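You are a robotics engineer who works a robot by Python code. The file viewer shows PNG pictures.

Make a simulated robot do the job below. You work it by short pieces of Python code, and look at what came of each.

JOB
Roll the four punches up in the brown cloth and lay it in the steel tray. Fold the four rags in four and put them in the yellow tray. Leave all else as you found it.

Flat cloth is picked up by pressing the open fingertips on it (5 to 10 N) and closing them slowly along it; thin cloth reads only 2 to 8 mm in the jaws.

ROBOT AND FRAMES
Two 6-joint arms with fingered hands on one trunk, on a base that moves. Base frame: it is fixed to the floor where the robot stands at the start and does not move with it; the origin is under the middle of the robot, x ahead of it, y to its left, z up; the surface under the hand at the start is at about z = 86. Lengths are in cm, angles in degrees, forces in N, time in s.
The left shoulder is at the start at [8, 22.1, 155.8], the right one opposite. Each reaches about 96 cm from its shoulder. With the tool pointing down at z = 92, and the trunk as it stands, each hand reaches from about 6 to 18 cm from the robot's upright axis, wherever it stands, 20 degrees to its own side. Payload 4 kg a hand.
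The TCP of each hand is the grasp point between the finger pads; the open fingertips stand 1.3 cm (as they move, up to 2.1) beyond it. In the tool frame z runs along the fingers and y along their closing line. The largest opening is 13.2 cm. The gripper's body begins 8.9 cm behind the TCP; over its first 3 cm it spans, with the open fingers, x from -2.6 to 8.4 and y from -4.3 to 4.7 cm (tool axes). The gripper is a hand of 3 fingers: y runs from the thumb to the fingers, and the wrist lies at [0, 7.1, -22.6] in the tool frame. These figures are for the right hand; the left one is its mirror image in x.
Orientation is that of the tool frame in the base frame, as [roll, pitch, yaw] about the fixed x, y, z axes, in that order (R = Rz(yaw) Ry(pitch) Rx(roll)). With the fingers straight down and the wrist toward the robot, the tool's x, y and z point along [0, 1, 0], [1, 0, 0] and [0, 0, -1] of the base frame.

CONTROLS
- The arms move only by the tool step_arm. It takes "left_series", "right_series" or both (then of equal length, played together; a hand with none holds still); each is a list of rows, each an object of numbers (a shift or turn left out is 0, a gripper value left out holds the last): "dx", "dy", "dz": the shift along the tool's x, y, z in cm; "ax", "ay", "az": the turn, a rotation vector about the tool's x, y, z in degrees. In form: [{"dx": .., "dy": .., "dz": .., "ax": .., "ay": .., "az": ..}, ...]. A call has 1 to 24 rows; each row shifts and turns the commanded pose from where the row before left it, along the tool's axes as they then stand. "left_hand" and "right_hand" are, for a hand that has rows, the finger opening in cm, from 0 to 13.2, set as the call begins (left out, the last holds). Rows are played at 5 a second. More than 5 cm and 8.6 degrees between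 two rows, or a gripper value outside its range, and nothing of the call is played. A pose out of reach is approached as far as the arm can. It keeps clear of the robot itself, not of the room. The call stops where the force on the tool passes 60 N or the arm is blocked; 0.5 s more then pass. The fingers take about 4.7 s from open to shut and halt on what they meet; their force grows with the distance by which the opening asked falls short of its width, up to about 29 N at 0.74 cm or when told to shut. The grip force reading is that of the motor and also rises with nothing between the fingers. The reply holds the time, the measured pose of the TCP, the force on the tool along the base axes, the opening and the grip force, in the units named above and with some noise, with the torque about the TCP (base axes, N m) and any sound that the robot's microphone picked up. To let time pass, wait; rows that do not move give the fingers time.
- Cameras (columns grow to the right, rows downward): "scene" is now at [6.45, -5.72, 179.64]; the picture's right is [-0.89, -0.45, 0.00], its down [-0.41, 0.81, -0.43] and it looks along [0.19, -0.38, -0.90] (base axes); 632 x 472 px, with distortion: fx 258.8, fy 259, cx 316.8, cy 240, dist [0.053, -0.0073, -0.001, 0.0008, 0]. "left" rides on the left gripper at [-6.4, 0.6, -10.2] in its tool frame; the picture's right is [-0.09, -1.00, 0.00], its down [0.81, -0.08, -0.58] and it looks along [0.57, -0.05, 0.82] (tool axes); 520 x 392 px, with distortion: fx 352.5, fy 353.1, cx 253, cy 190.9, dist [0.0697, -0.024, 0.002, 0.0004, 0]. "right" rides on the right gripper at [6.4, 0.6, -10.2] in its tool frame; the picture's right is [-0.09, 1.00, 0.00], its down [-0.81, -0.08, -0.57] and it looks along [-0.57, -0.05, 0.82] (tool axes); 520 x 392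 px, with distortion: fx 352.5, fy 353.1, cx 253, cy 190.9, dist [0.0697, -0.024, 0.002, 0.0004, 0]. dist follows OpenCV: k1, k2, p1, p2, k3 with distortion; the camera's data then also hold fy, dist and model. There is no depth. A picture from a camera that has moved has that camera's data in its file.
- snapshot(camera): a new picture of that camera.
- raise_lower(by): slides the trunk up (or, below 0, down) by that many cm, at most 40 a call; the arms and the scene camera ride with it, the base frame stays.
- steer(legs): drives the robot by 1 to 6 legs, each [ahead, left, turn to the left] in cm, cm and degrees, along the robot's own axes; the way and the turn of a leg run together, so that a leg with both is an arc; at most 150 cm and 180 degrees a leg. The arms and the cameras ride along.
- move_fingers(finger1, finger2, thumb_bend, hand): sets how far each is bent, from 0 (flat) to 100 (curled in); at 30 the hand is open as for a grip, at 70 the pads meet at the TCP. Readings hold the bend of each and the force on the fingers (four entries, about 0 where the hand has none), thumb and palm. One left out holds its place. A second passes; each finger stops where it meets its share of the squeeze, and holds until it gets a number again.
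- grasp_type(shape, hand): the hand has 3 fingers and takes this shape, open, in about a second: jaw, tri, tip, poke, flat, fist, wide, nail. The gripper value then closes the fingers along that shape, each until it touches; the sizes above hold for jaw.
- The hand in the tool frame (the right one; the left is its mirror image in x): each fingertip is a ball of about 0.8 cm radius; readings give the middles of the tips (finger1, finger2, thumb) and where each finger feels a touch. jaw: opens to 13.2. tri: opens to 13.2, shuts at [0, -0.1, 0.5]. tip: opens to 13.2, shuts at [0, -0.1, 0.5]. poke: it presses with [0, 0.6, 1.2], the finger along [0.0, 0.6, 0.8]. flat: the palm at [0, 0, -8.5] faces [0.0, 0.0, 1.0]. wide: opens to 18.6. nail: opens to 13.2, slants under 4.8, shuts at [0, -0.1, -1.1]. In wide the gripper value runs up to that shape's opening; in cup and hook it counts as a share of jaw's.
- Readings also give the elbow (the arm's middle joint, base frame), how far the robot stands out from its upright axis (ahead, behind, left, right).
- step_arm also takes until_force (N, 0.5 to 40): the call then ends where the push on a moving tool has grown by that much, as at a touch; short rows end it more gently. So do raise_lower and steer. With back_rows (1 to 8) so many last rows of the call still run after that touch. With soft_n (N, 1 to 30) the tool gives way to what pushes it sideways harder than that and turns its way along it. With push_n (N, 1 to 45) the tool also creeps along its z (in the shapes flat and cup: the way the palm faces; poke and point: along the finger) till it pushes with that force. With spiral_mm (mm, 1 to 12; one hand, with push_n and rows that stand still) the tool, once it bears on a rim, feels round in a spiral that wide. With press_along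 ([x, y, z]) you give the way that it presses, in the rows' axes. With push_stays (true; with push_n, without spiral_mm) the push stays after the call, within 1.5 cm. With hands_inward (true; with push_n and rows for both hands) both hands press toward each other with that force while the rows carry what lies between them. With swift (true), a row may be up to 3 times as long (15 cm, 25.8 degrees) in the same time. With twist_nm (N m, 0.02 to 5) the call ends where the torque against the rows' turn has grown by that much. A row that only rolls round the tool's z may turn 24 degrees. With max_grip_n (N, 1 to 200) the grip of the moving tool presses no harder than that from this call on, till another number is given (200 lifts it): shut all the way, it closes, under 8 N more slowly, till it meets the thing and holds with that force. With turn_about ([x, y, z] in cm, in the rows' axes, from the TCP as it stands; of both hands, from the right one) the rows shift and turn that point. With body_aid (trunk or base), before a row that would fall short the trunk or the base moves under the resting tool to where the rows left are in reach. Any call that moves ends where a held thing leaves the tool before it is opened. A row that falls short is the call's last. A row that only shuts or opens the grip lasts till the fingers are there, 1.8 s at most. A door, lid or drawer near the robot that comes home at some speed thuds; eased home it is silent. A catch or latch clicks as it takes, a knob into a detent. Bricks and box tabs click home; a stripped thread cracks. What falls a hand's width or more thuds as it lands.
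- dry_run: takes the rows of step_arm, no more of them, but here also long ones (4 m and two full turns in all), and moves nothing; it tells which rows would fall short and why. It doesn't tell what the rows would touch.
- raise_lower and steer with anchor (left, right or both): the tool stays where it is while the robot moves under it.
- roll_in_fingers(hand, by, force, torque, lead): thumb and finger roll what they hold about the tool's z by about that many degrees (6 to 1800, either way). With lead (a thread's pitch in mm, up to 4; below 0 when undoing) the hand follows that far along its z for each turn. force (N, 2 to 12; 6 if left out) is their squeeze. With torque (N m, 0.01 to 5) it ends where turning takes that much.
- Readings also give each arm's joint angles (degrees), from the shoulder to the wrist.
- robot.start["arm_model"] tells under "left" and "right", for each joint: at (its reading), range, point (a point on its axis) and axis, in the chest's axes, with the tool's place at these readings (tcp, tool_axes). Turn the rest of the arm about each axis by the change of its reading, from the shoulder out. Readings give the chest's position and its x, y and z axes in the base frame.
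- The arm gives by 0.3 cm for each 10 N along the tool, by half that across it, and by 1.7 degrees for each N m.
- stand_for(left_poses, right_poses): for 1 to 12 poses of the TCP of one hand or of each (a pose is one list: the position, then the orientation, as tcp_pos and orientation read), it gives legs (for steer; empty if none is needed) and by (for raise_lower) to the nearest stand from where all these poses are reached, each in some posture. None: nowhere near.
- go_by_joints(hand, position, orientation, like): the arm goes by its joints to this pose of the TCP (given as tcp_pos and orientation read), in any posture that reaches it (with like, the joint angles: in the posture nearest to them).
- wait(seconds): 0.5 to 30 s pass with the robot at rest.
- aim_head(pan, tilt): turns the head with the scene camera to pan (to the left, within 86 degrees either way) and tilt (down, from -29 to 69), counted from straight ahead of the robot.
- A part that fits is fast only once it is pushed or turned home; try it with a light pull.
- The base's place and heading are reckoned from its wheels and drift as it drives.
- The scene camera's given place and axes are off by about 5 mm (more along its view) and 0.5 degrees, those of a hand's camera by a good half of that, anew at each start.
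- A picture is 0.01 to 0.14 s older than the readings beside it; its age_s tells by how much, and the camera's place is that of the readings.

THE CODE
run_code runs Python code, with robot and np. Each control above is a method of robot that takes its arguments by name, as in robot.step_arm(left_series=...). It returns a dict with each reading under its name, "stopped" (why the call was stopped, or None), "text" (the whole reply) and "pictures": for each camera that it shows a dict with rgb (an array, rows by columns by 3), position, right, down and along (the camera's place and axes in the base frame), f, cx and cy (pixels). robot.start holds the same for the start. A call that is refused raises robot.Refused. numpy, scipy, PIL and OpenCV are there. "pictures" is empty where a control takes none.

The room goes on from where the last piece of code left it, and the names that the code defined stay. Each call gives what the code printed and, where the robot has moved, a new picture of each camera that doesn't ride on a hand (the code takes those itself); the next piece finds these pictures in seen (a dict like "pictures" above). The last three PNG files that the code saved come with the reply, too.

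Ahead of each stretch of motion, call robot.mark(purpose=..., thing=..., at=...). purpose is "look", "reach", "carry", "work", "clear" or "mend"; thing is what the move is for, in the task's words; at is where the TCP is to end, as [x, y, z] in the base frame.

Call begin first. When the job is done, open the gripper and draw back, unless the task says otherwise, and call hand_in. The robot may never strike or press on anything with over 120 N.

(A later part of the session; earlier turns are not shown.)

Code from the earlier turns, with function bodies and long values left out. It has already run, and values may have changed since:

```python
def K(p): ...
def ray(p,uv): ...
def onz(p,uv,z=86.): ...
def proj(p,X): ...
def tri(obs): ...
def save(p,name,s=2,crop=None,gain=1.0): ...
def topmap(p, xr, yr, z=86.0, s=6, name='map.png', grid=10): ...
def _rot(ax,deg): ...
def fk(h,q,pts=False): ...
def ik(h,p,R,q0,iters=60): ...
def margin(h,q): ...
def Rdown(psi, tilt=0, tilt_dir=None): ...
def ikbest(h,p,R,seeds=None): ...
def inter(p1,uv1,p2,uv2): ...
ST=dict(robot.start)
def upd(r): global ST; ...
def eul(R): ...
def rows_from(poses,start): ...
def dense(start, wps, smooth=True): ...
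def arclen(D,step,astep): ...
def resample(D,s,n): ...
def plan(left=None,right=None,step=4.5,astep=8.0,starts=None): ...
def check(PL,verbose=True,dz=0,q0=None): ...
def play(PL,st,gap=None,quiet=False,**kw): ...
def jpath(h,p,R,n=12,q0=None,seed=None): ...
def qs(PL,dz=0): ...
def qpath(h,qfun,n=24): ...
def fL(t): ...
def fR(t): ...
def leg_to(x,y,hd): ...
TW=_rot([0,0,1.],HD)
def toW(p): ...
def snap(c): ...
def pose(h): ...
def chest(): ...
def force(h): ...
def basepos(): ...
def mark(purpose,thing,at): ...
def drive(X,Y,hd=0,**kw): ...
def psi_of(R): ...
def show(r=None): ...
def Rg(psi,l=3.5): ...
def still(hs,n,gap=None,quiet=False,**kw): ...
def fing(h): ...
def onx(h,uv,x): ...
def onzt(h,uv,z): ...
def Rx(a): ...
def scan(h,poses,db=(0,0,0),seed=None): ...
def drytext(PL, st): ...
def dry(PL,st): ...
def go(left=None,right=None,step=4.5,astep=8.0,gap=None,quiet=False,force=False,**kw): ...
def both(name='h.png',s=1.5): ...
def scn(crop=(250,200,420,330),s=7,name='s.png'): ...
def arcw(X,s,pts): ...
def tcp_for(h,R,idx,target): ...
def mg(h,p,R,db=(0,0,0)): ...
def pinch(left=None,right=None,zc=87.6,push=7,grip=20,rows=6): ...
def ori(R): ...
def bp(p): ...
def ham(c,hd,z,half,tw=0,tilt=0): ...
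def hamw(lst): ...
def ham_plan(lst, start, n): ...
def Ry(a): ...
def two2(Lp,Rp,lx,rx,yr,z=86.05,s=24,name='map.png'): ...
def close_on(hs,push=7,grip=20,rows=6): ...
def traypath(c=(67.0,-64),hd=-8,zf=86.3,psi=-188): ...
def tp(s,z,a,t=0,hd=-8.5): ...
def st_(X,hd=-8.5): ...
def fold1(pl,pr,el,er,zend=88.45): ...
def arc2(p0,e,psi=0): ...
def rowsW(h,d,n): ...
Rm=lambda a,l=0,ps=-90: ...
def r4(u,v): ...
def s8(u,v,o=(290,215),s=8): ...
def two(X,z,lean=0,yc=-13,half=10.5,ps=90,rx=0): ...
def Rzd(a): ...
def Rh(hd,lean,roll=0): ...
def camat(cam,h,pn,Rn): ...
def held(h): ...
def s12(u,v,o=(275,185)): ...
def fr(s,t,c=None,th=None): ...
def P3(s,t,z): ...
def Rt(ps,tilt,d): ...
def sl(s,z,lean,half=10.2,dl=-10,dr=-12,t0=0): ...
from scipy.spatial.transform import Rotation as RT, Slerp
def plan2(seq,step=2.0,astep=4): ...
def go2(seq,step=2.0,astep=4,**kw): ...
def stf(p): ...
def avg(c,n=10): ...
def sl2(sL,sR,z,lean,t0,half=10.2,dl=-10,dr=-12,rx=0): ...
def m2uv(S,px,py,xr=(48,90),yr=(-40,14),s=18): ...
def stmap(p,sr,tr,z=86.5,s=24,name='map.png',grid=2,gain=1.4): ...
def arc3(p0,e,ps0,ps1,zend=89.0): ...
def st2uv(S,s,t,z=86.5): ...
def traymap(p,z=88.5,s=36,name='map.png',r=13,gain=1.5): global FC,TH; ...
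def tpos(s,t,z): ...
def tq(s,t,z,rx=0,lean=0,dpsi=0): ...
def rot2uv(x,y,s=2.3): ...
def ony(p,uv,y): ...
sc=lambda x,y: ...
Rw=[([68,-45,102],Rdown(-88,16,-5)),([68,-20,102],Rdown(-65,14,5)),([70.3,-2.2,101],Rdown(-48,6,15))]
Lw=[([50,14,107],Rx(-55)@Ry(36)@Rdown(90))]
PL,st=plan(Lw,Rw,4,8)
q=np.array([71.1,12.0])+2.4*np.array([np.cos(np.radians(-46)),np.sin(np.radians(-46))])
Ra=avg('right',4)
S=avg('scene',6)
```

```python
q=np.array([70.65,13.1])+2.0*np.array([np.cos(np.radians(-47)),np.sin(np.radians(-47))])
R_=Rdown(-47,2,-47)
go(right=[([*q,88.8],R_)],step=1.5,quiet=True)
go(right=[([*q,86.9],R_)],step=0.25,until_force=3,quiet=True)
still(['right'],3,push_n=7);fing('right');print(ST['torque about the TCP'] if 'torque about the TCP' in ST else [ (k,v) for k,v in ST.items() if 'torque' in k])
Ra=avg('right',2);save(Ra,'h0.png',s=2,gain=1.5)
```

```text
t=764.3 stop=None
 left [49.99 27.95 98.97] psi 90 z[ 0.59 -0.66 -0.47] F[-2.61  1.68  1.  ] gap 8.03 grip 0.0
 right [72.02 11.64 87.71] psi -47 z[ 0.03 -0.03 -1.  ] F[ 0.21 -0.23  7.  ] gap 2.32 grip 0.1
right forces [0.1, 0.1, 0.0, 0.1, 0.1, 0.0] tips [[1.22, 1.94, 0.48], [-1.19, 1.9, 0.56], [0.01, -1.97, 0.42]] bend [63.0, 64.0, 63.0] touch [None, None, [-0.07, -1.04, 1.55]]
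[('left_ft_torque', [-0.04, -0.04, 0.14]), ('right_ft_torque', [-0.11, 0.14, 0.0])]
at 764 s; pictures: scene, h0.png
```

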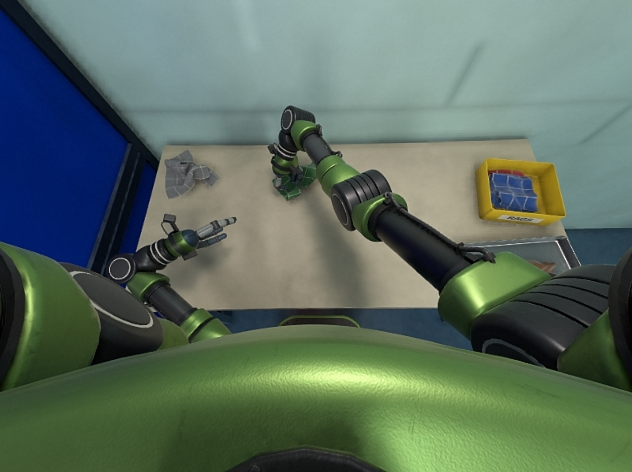

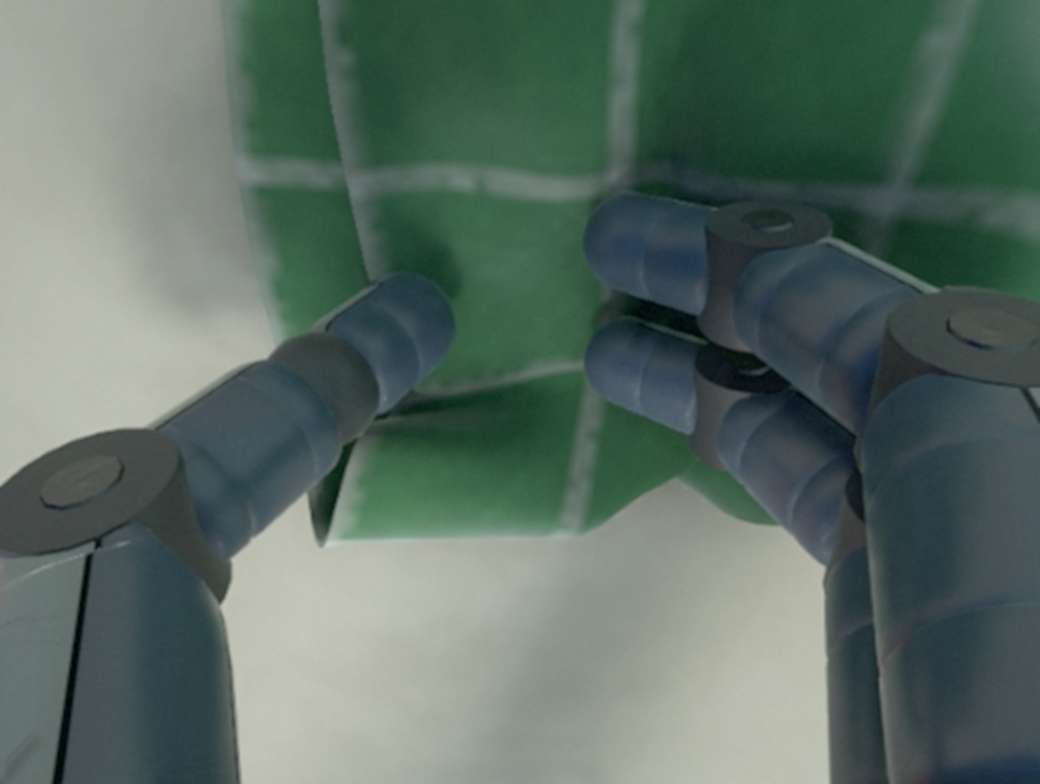

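```python
still(['right'],6,gap={'right':0},max_grip_n=7,push_n=7,quiet=True)
still(['right'],1,gap={'right':0},max_grip_n=22);print('held',held('right'))
Ra=avg('right',2);save(Ra,'h0.png',s=1.6,gain=1.5)
if held('right')>0.6:
    go(right=[([q[0]+0.3,q[1]-0.6,92],Rdown(-47,1,0))],step=1.5)
    S=avg('scene',6);save(S,'s.png',s=12,crop=(260,135,335,210),gain=1.6)
    Lp,Rp=both();print(held('right'))
```

```text
t=767.6 stop=None
 left [50.01 27.94 98.98] psi 90 z[ 0.59 -0.66 -0.47] F[-1.99  1.56  1.2 ] gap 8.03 grip 0.0
 right [72.06 11.62 87.73] psi -47 z[ 0.03 -0.03 -1.  ] F[ 1.27 -0.59  5.9 ] gap 0.00 grip 22.2
held 0.53
at 768 s; pictures: scene, h0.png
```

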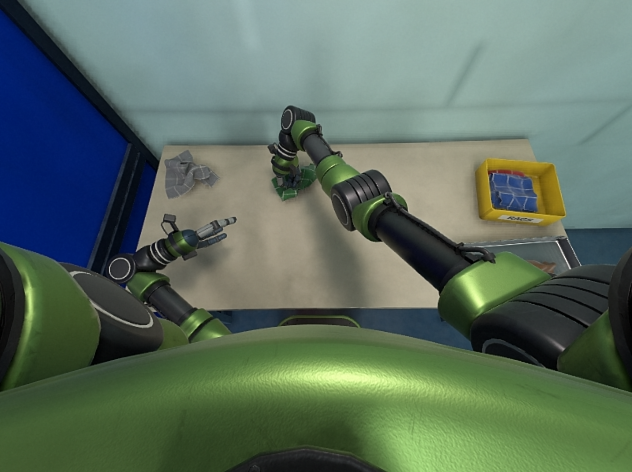

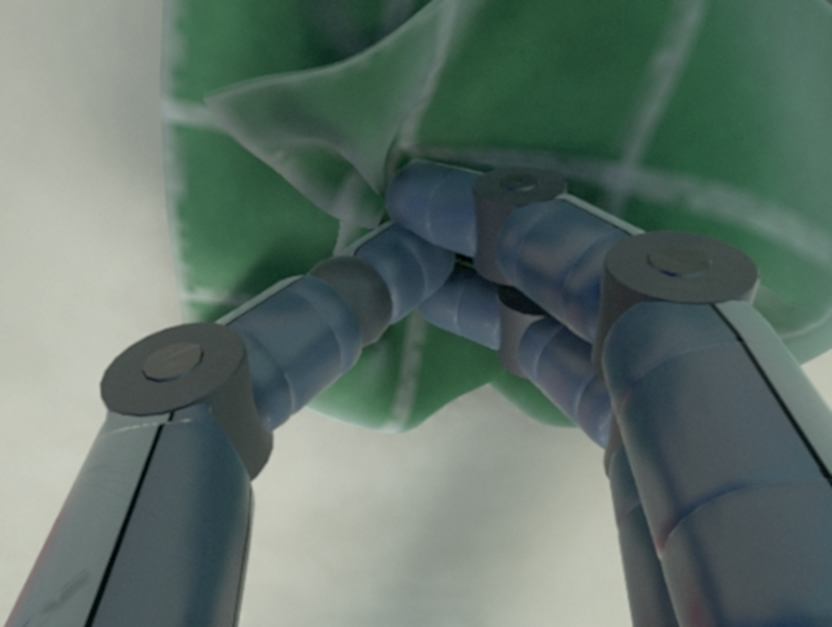

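```python
go(right=[([q[0]-0.3,q[1]+0.3,90.5],Rdown(-47,3,-47))],step=1.2,gap={'right':3.2});still(['right'],4,quiet=True)
Ra=avg('right',4);save(Ra,'h.png',s=2.2,gain=1.5);topmap(Ra,(60,82),(2,22),z=86.4,s=40,name='map.png',grid=2)
S=avg('scene',6);save(S,'s.png',s=12,crop=(260,135,335,210),gain=1.6)
```

```text
t=768.9 stop=None
 left [50.03 27.97 98.97] psi 90 z[ 0.59 -0.66 -0.47] F[-2.37  2.12  0.7 ] gap 8.03 grip 0.1
 right [71.56 11.87 90.22] psi -47 z[ 0.03 -0.04 -1.  ] F[ 0.37  0.25 -0.2 ] gap 3.16 grip 0.1
at 770 s; pictures: scene, h.png, map.png, s.png
```

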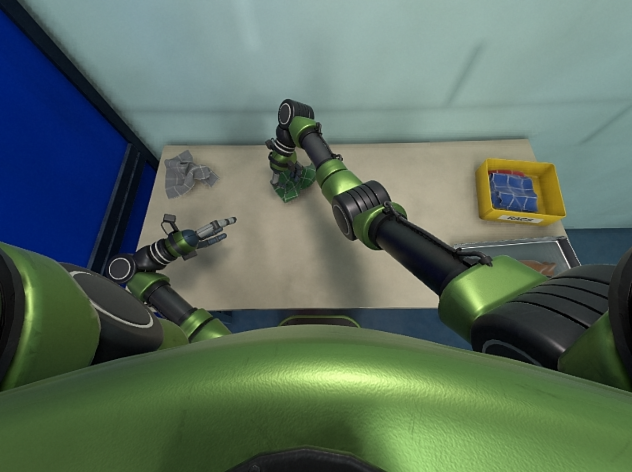

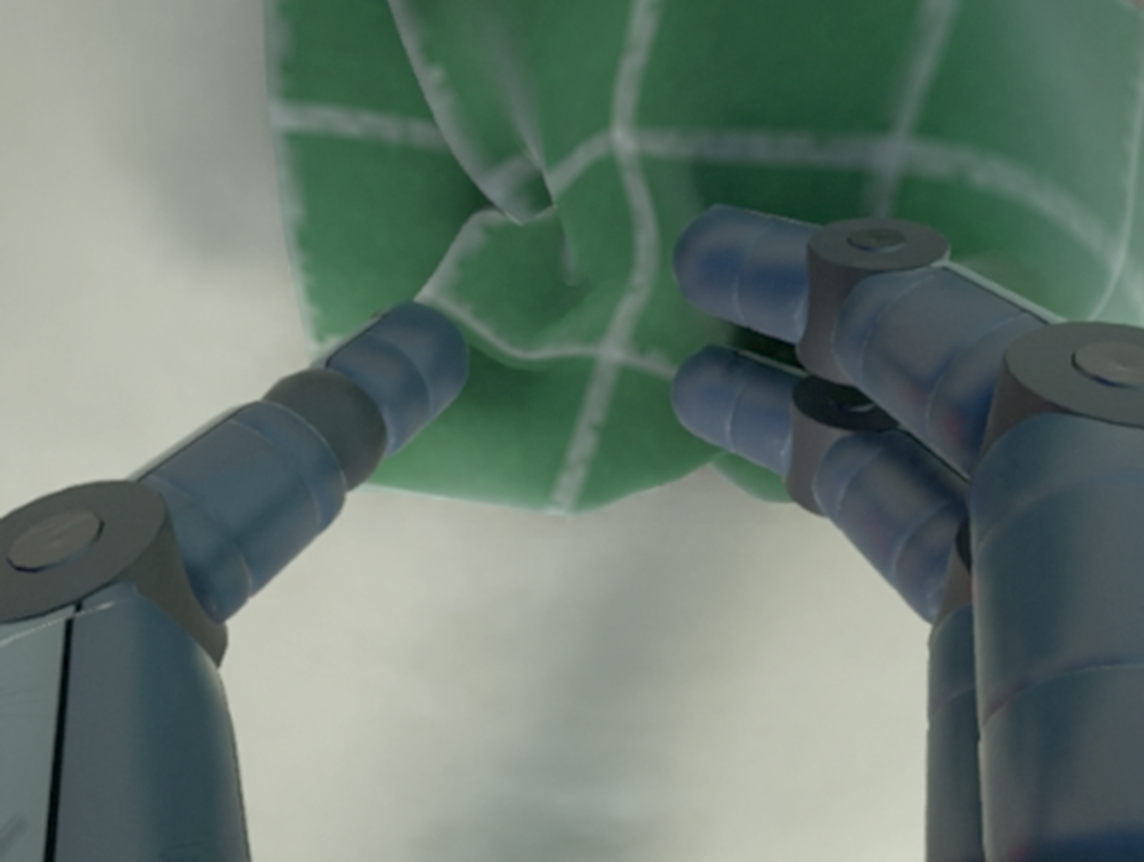

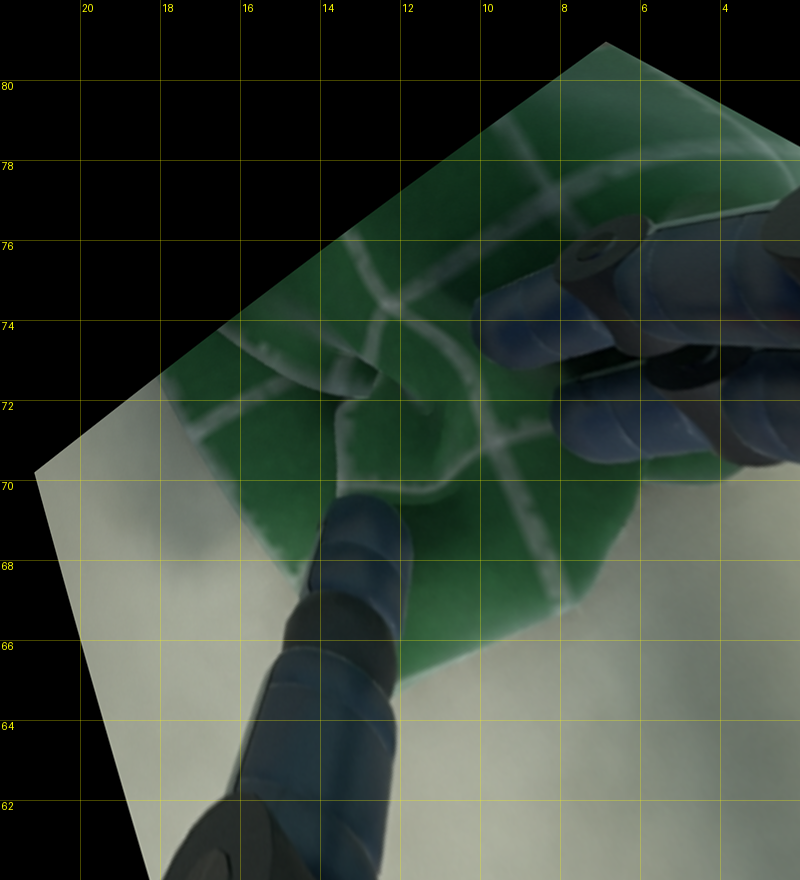

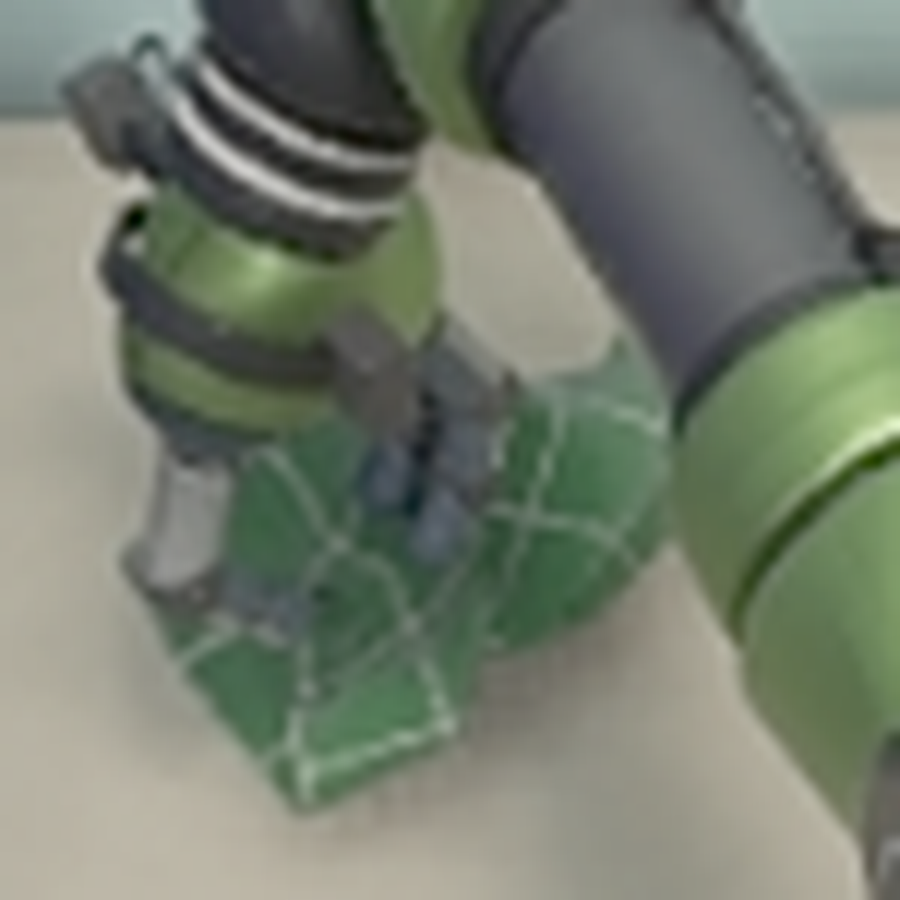

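```python
def tq_mean(h,n=3,**kw):
    still([h],n,quiet=True,**kw);return np.array(ST[h+'_ft_torque']),force(h)
u_=np.array([np.cos(np.radians(-47)),np.sin(np.radians(-47))])
q=np.array([70.4,13.6])+2.4*u_
R_=Rdown(-47,4,-47)
go(right=[([*q,88.9],R_)],step=1.5,quiet=True)
T0,F0=tq_mean('right',3)
go(right=[([*q,86.9],R_)],step=0.25,until_force=3,quiet=True)
T1,F1=tq_mean('right',4,push_n=8)
dT=(T1-T0);dF=F1-F0
print(pose('right')[0],T0,T1,dF)
Tw=TW[:2,:2].T@dT[:2] if TW.shape[0]>=2 else dT[:2]
r_=np.array([-Tw[1],Tw[0]])/dF[2]*100;print('centre of pressure',r_,'along',r_@u_)
Ra=avg('right',2);save(Ra,'h0.png',s=2,gain=1.5)
```

```text
[72.1  11.92 87.72] [0.03 0.03 0.01] [ 0.25 -0.05 -0.01] [-1.52  0.15  8.2 ]
centre of pressure [-1.87  2.15] along -2.853095038230849
at 774 s; pictures: scene, h0.png
```

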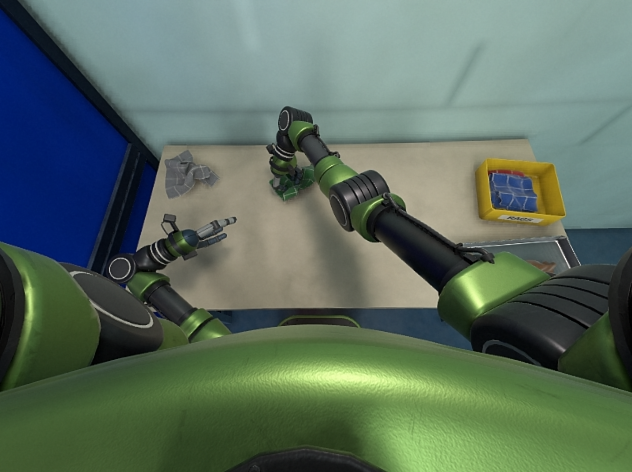

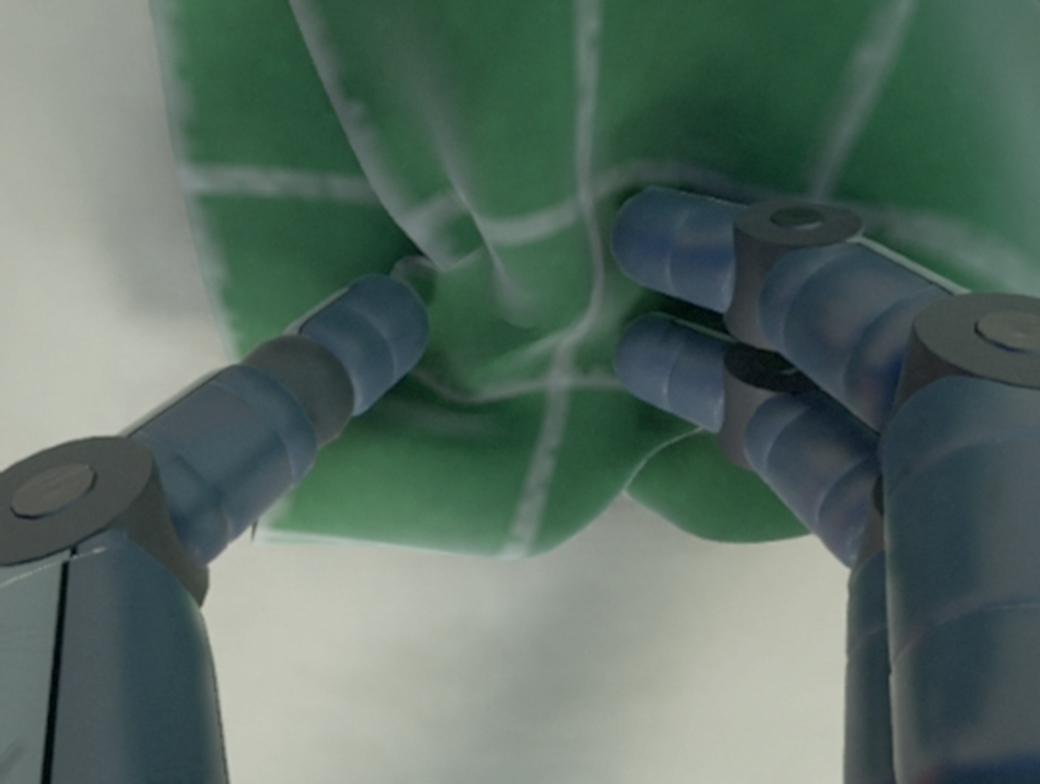

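```python
def cop(h,T0,F0,u_):
    dT=np.array(ST[h+'_ft_torque'])-T0;dF=force(h)-F0
    Tw=TW[:2,:2].T@dT[:2]
    # contact 1.3 cm below the TCP: tau = r x F
    rx=(-Tw[1]*100-1.3*dF[0])/dF[2];ry=(Tw[0]*100-1.3*dF[1])/dF[2]
    r_=np.array([rx,ry]);return round(float(r_@u_),2),round(float(r_@[-u_[1],u_[0]]),2),round(float(dF[2]),1)
def tiltrow(h,d):
    # turn about the tool x axis; d>0 lowers the thumb
    R0=pose(h)[1];Rt=R0@RT.from_rotvec([np.radians(1.0),0,0]).as_matrix()
    sg=1 if Rt[2,1]>R0[2,1] else -1
    return dict(ax=float(sg*d))
print(cop('right',T0,F0,u_))
for i in range(2):
    upd(robot.step_arm(right_series=[tiltrow('right',-1.5)]+[dict(dx=0.0)]*3,push_n=8))
    c=cop('right',T0,F0,u_);print(pose('right')[0],np.degrees(np.arcsin(pose('right')[1][2,1])).round(1),c)
    if c[0]>-1.2: break
```

```text
(-2.67, 0.26, 8.2)
[72.11 11.9  87.68] 2.7 (0.14, -0.36, 6.7)
at 776 s; pictures: scene
```

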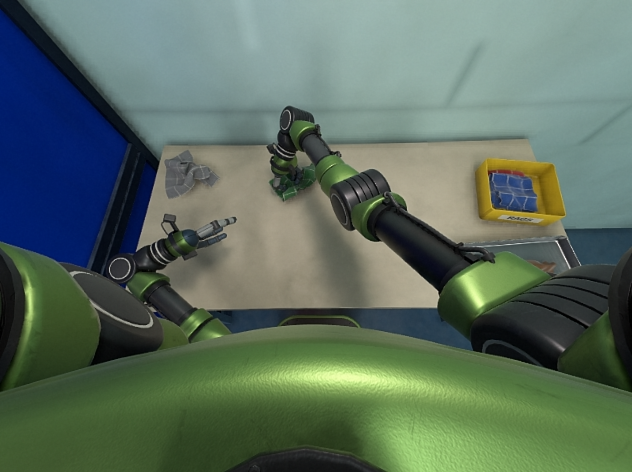

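```python
rows=[tiltrow('right',d) for d in (0.5,0.5,0.6,0.7,0.7,0.5)]+[dict(dx=0.0)]
upd(robot.step_arm(right_series=rows,right_hand=0,max_grip_n=7,push_n=9));print(cop('right',T0,F0,u_))
still(['right'],1,gap={'right':0},max_grip_n=22);print('held',held('right'))
Ra=avg('right',2);save(Ra,'h0.png',s=1.6,gain=1.5)
if held('right')>0.7:
    go(right=[([q[0]+0.3,q[1]-0.6,92],Rdown(-47,3,-47))],step=1.5)
    S=avg('scene',6);save(S,'s.png',s=12,crop=(260,135,335,210),gain=1.6)
    Lp,Rp=both();print(held('right'))
```

```text
(1.21, 0.07, 7.8)
t=778.3 stop=None
 left [50.   27.97 98.98] psi 90 z[ 0.59 -0.66 -0.47] F[-2.57  1.77  0.6 ] gap 8.03 grip 0.1
 right [72.18 11.94 87.62] psi -47 z[ 0.07 -0.08 -0.99] F[0.02 0.45 7.2 ] gap 0.09 grip 22.0
held 1.73
t=779.5 stop=None
 left [50.04 27.96 98.97] psi 90 z[ 0.59 -0.66 -0.47] F[-2.26  1.71  0.5 ] gap 8.03 grip 0.1
 right [72.28 11.15 91.63] psi -47 z[ 0.03 -0.04 -1.  ] F[ 0.23  0.21 -0.6 ] gap 0.09 grip 21.9
1.73
at 780 s; pictures: scene, h0.png, s.png, h.png
```

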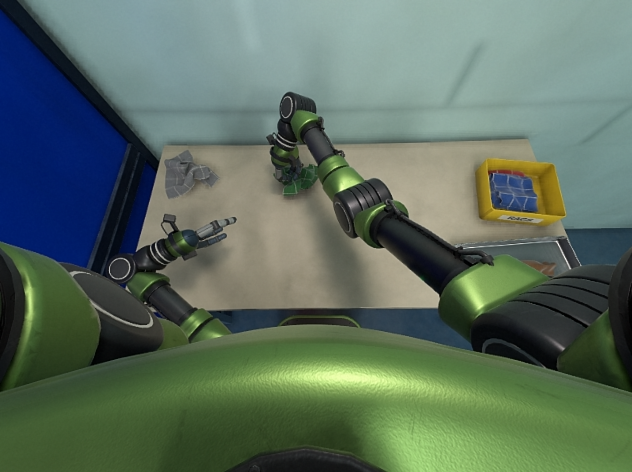

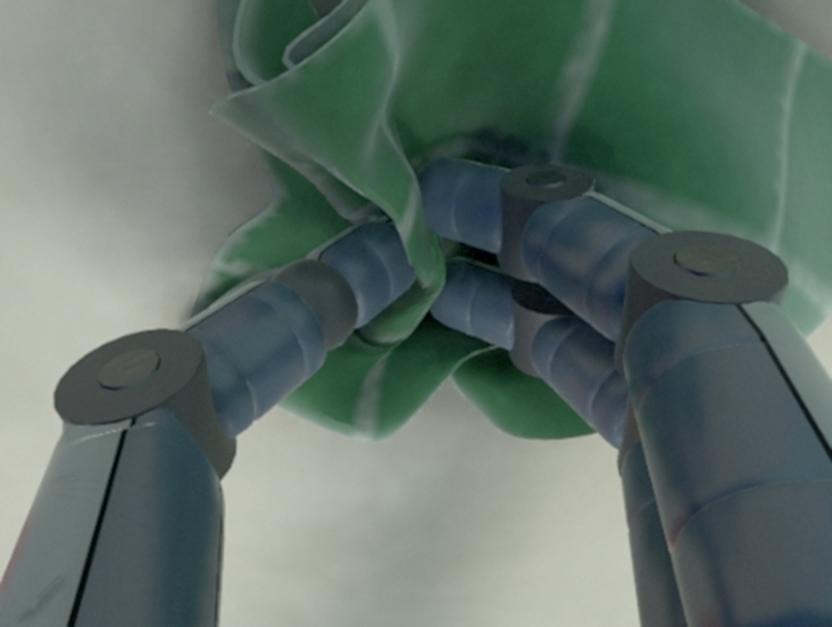

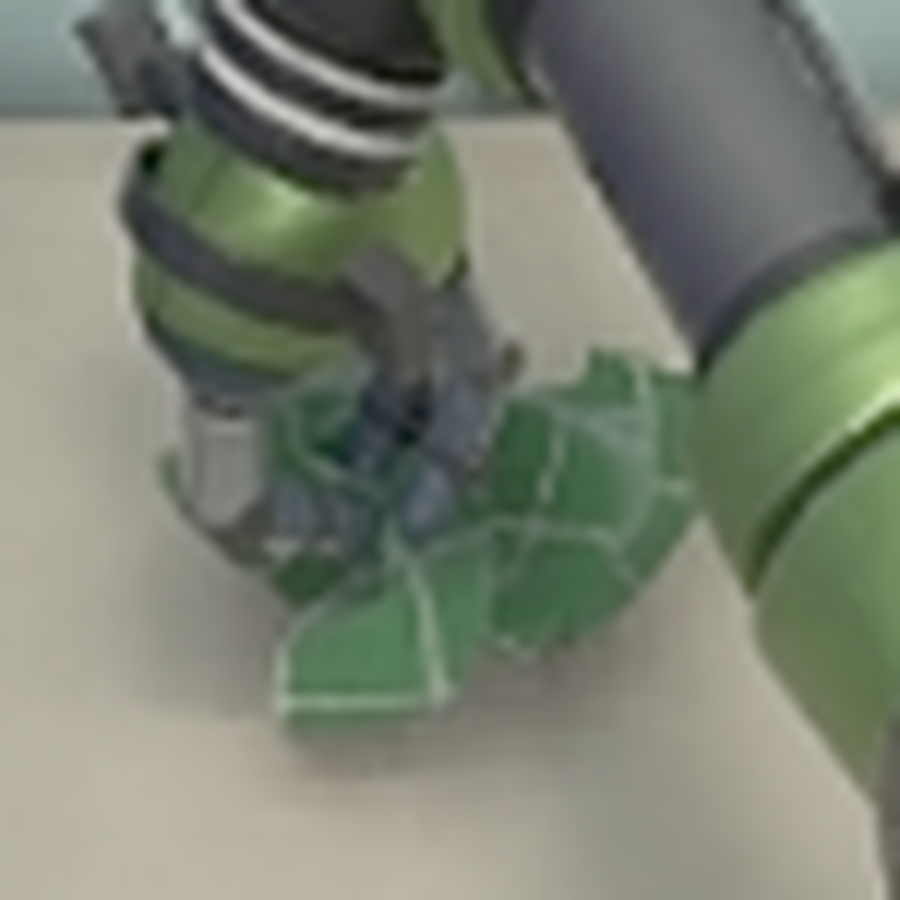

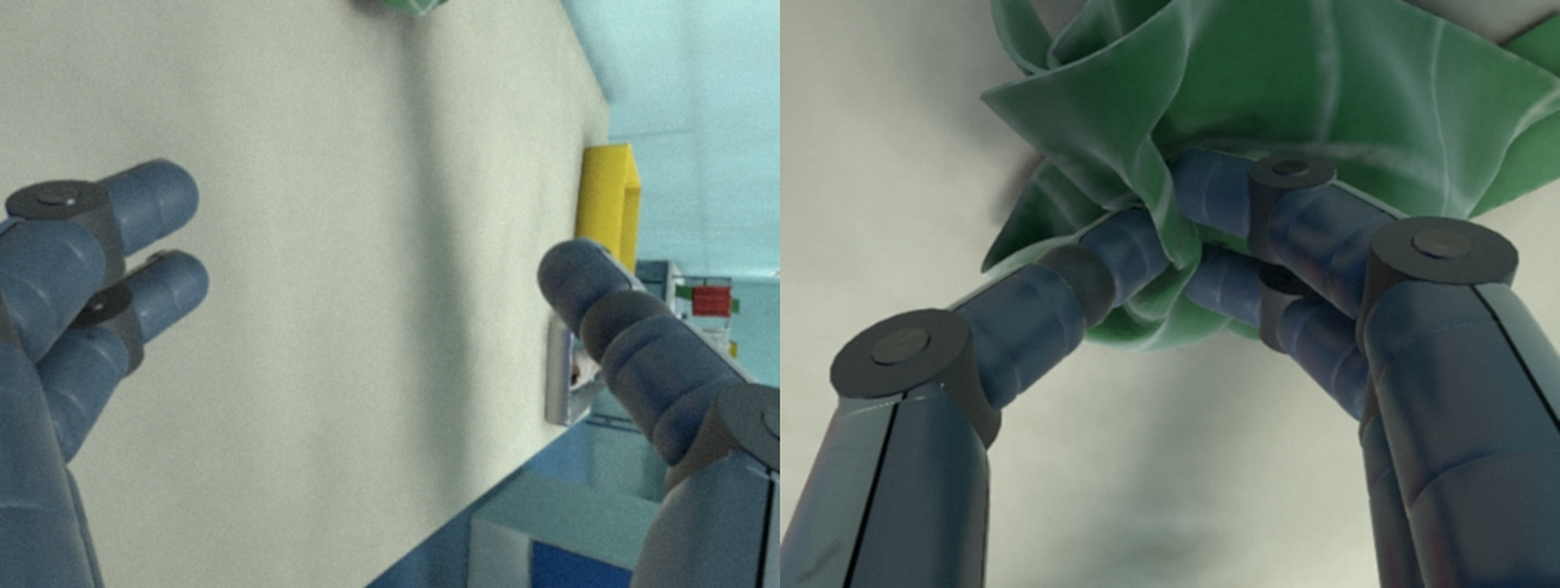

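```python
Rw=[([71,7,96],Rdown(-55,5,0)),([64,2,99.5],Rdown(-75,6,0)),([57,-1,100],Rdown(-90,4,0))]
PL,st=plan(None,Rw,2.5,8);print(drytext(PL,st));check(PL)
mark('carry','green rag to the yellow tray',tp(0,92,0)[0])
go(right=Rw[:1],step=2.5,quiet=True)
r=upd(robot.raise_lower(by=15));show()
Rw=[([65,3,113],Rdown(-72,6,0)),([57,-2,113],Rdown(-90,4,0))]
go(right=Rw,step=2.5);robot.wait(seconds=0.8)
S=avg('scene',6);save(S,'s.png',s=10,crop=(280,170,370,260),gain=1.6)
La=avg('left',6);save(np.rot90(La['rgb'],1),'h.png',s=2.3,gain=1.5)
Rp=snap('right');save(Rp,'h2.png',s=1.6,gain=1.3);print(held('right'))
```

```text
every row is in reach
right rows 10 min margin 7 err 0.01 maxjump 10 end q [ -18.   10.    0.  118.   38. -106.  124.]
t=784.0 stop=None
 left [ 50.02  27.93 113.86] psi 90 z[ 0.59 -0.66 -0.47] F[-2.25  1.93  0.6 ] gap 8.03 grip 0.1
 right [ 70.9    6.95 110.93] psi -55 z[ 0.08  0.   -1.  ] F[ 0.26 -0.15 -1.3 ] gap 0.09 grip 21.9
t=786.1 stop=None
 left [ 50.04  27.9  113.95] psi 90 z[ 0.59 -0.66 -0.47] F[-1.92  2.32  0.8 ] gap 8.03 grip 0.0
 right [ 57.    -1.96 113.08] psi -90 z[ 0.08 -0.   -1.  ] F[ 0.5  -0.96 -1.2 ] gap 0.09 grip 22.2
1.52
at 787 s; pictures: scene, s.png, h.png, h2.png
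```

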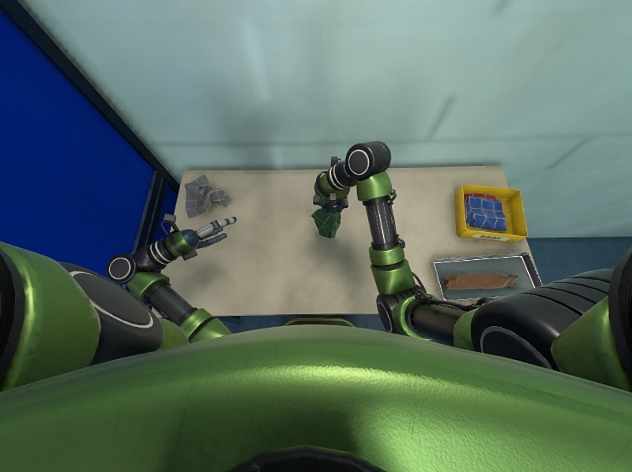

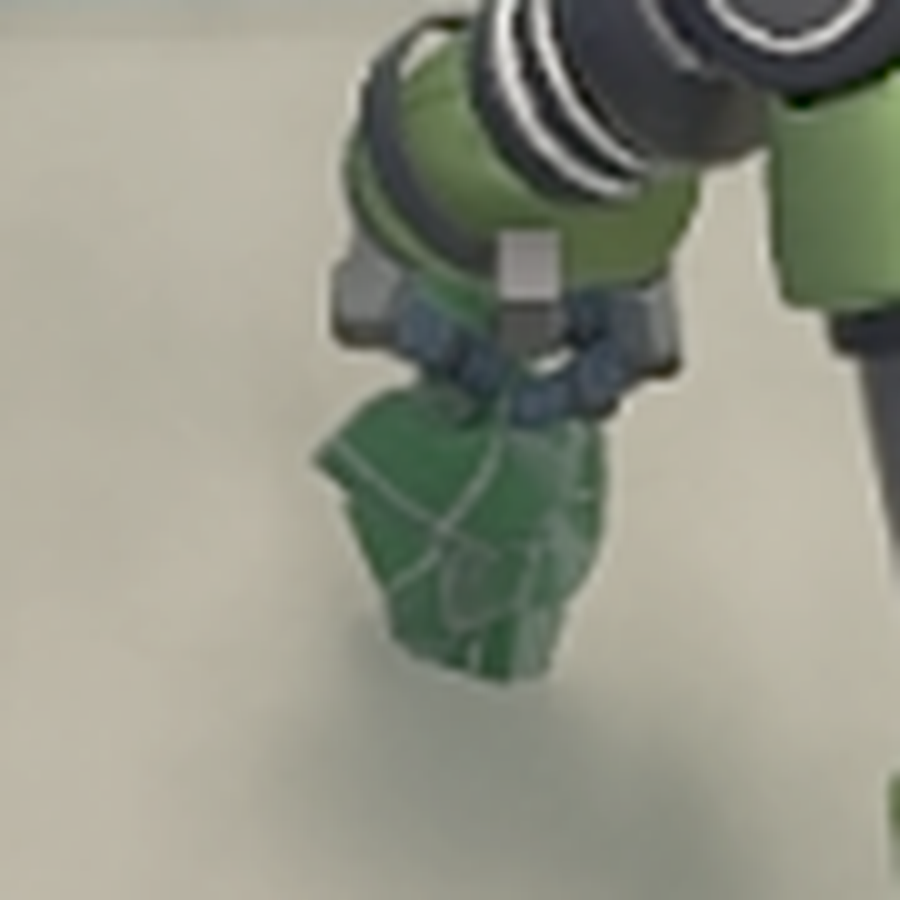

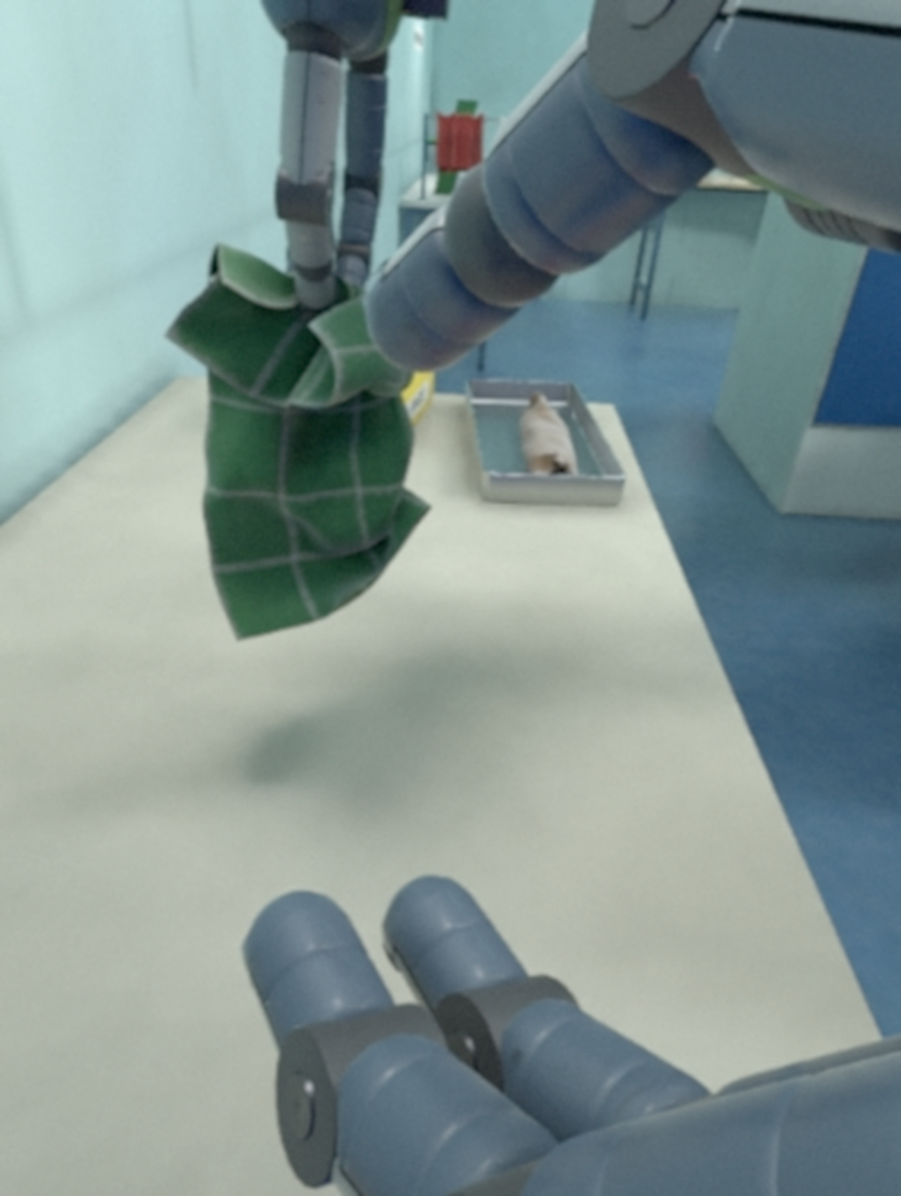

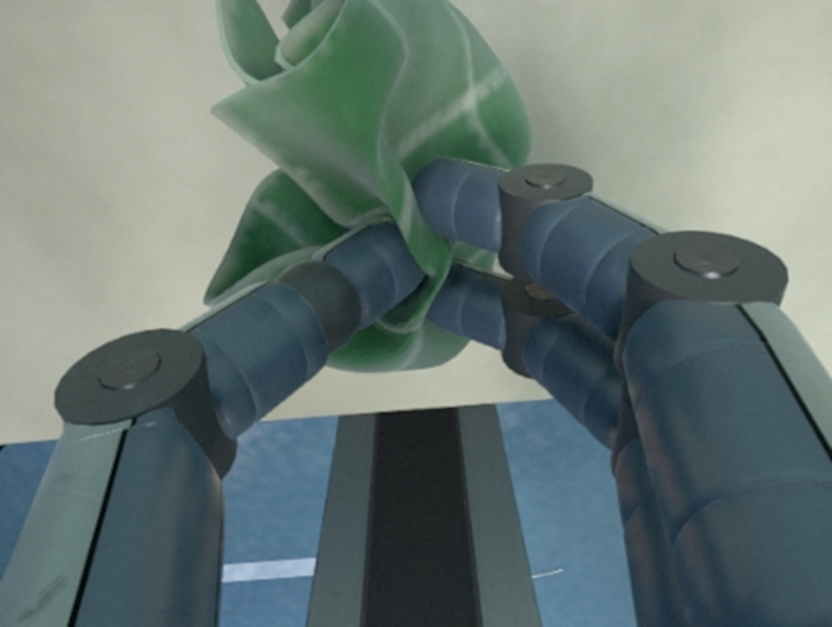

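```python
for a in [(238,638),(320,618),(428,507),(215,572),(207,497),(210,397),(168,333),(217,246),(310,325),(290,405),(412,440)]: print(a,ony(La,rot2uv(*a),-1).round(1))
save(np.rot90(La['rgb'],1),'h0.png',s=6,crop=(60,90,200,290),gain=1.8)
Rw=[([57,-4,113],Rdown(-125,4,0)),([57,-6,113],Rdown(-152,4,0))]
PL,st=plan(None,Rw,2.5,6);print(drytext(PL,st));check(PL)
```

```text
(238, 638) [61.7 -1.  93.1]
(320, 618) [56.8 -1.  94.9]
(428, 507) [ 51.   -1.  102.4]
(215, 572) [62.6 -1.  97.5]
(207, 497) [ 62.6  -1.  102. ]
(210, 397) [ 61.9  -1.  107.4]
(168, 333) [ 63.6  -1.  110.2]
(217, 246) [ 60.9  -1.  114.2]
(310, 325) [ 56.9  -1.  111.1]
(290, 405) [ 58.   -1.  107.3]
(412, 440) [ 51.9  -1.  106. ]
every row is in reach
right rows 11 min margin 1 err 0.00 maxjump 5 end q [-19.  -1.   0. 126.   5. -82. 171.]
at 787 s; pictures: scene, h0.png
```

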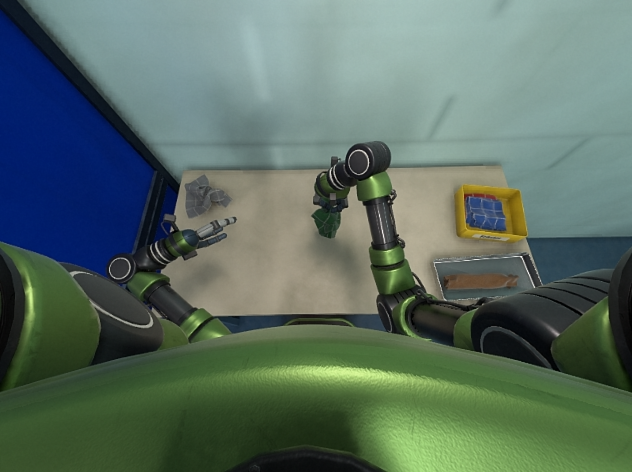

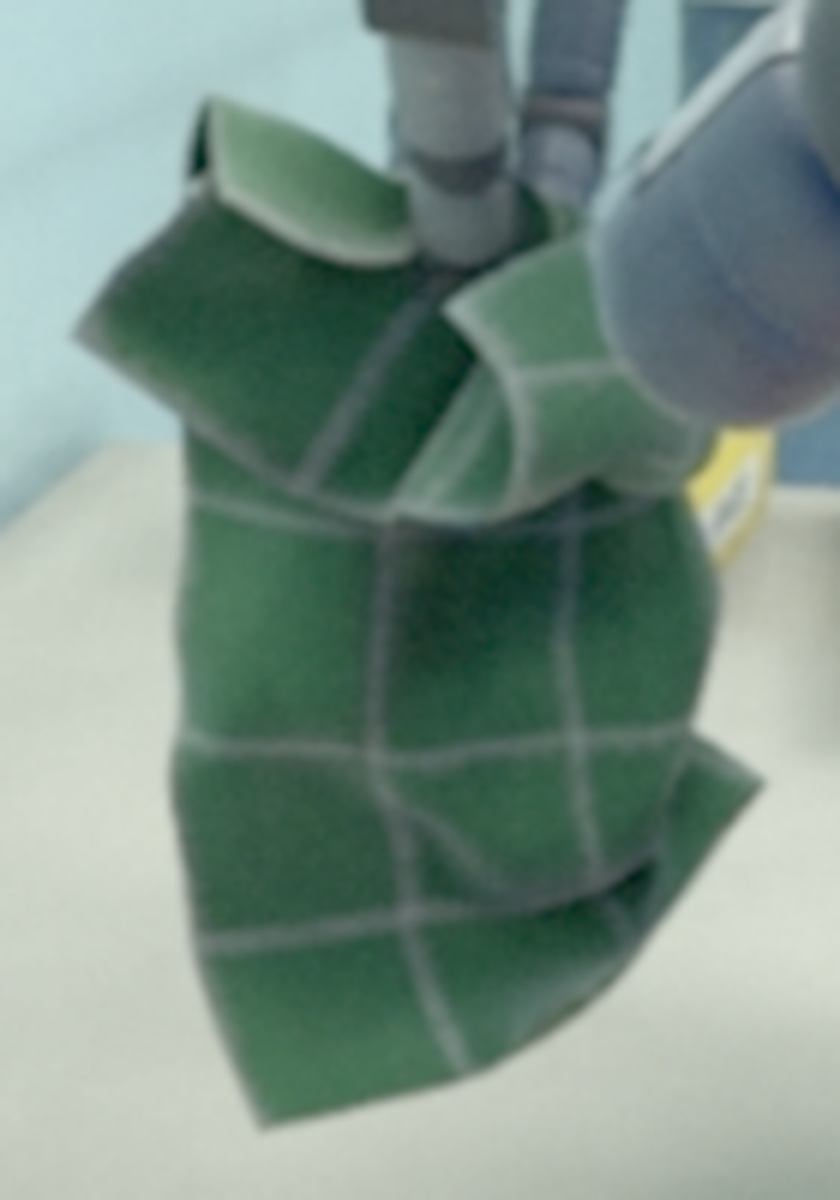

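```python
Rw=[([57,-6,113],Rdown(-125,4,0)),([57,-12,113],Rdown(-155,4,0))]
go(right=Rw,step=2.5,astep=6);robot.wait(seconds=1.0)
S=avg('scene',8);save(S,'s.png',s=12,crop=(320,175,390,250),gain=1.9)
La=avg('left',8);save(np.rot90(La['rgb'],1),'h.png',s=6,crop=(50,90,200,280),gain=1.8)
Rp=avg('right',3);save(Rp,'h2.png',s=2,gain=1.4);print(held('right'))
```

```text
t=790.2 stop=None
 left [ 50.03  27.88 113.97] psi 90 z[ 0.59 -0.66 -0.47] F[-2.38  1.89  0.4 ] gap 8.03 grip 0.1
 right [ 57.   -12.01 113.03] psi -155 z[ 0.06 -0.   -1.  ] F[ 0.82 -1.83 -1.1 ] gap 0.09 grip 21.6
1.33
at 792 s; pictures: scene, s.png, h.png, h2.png
```

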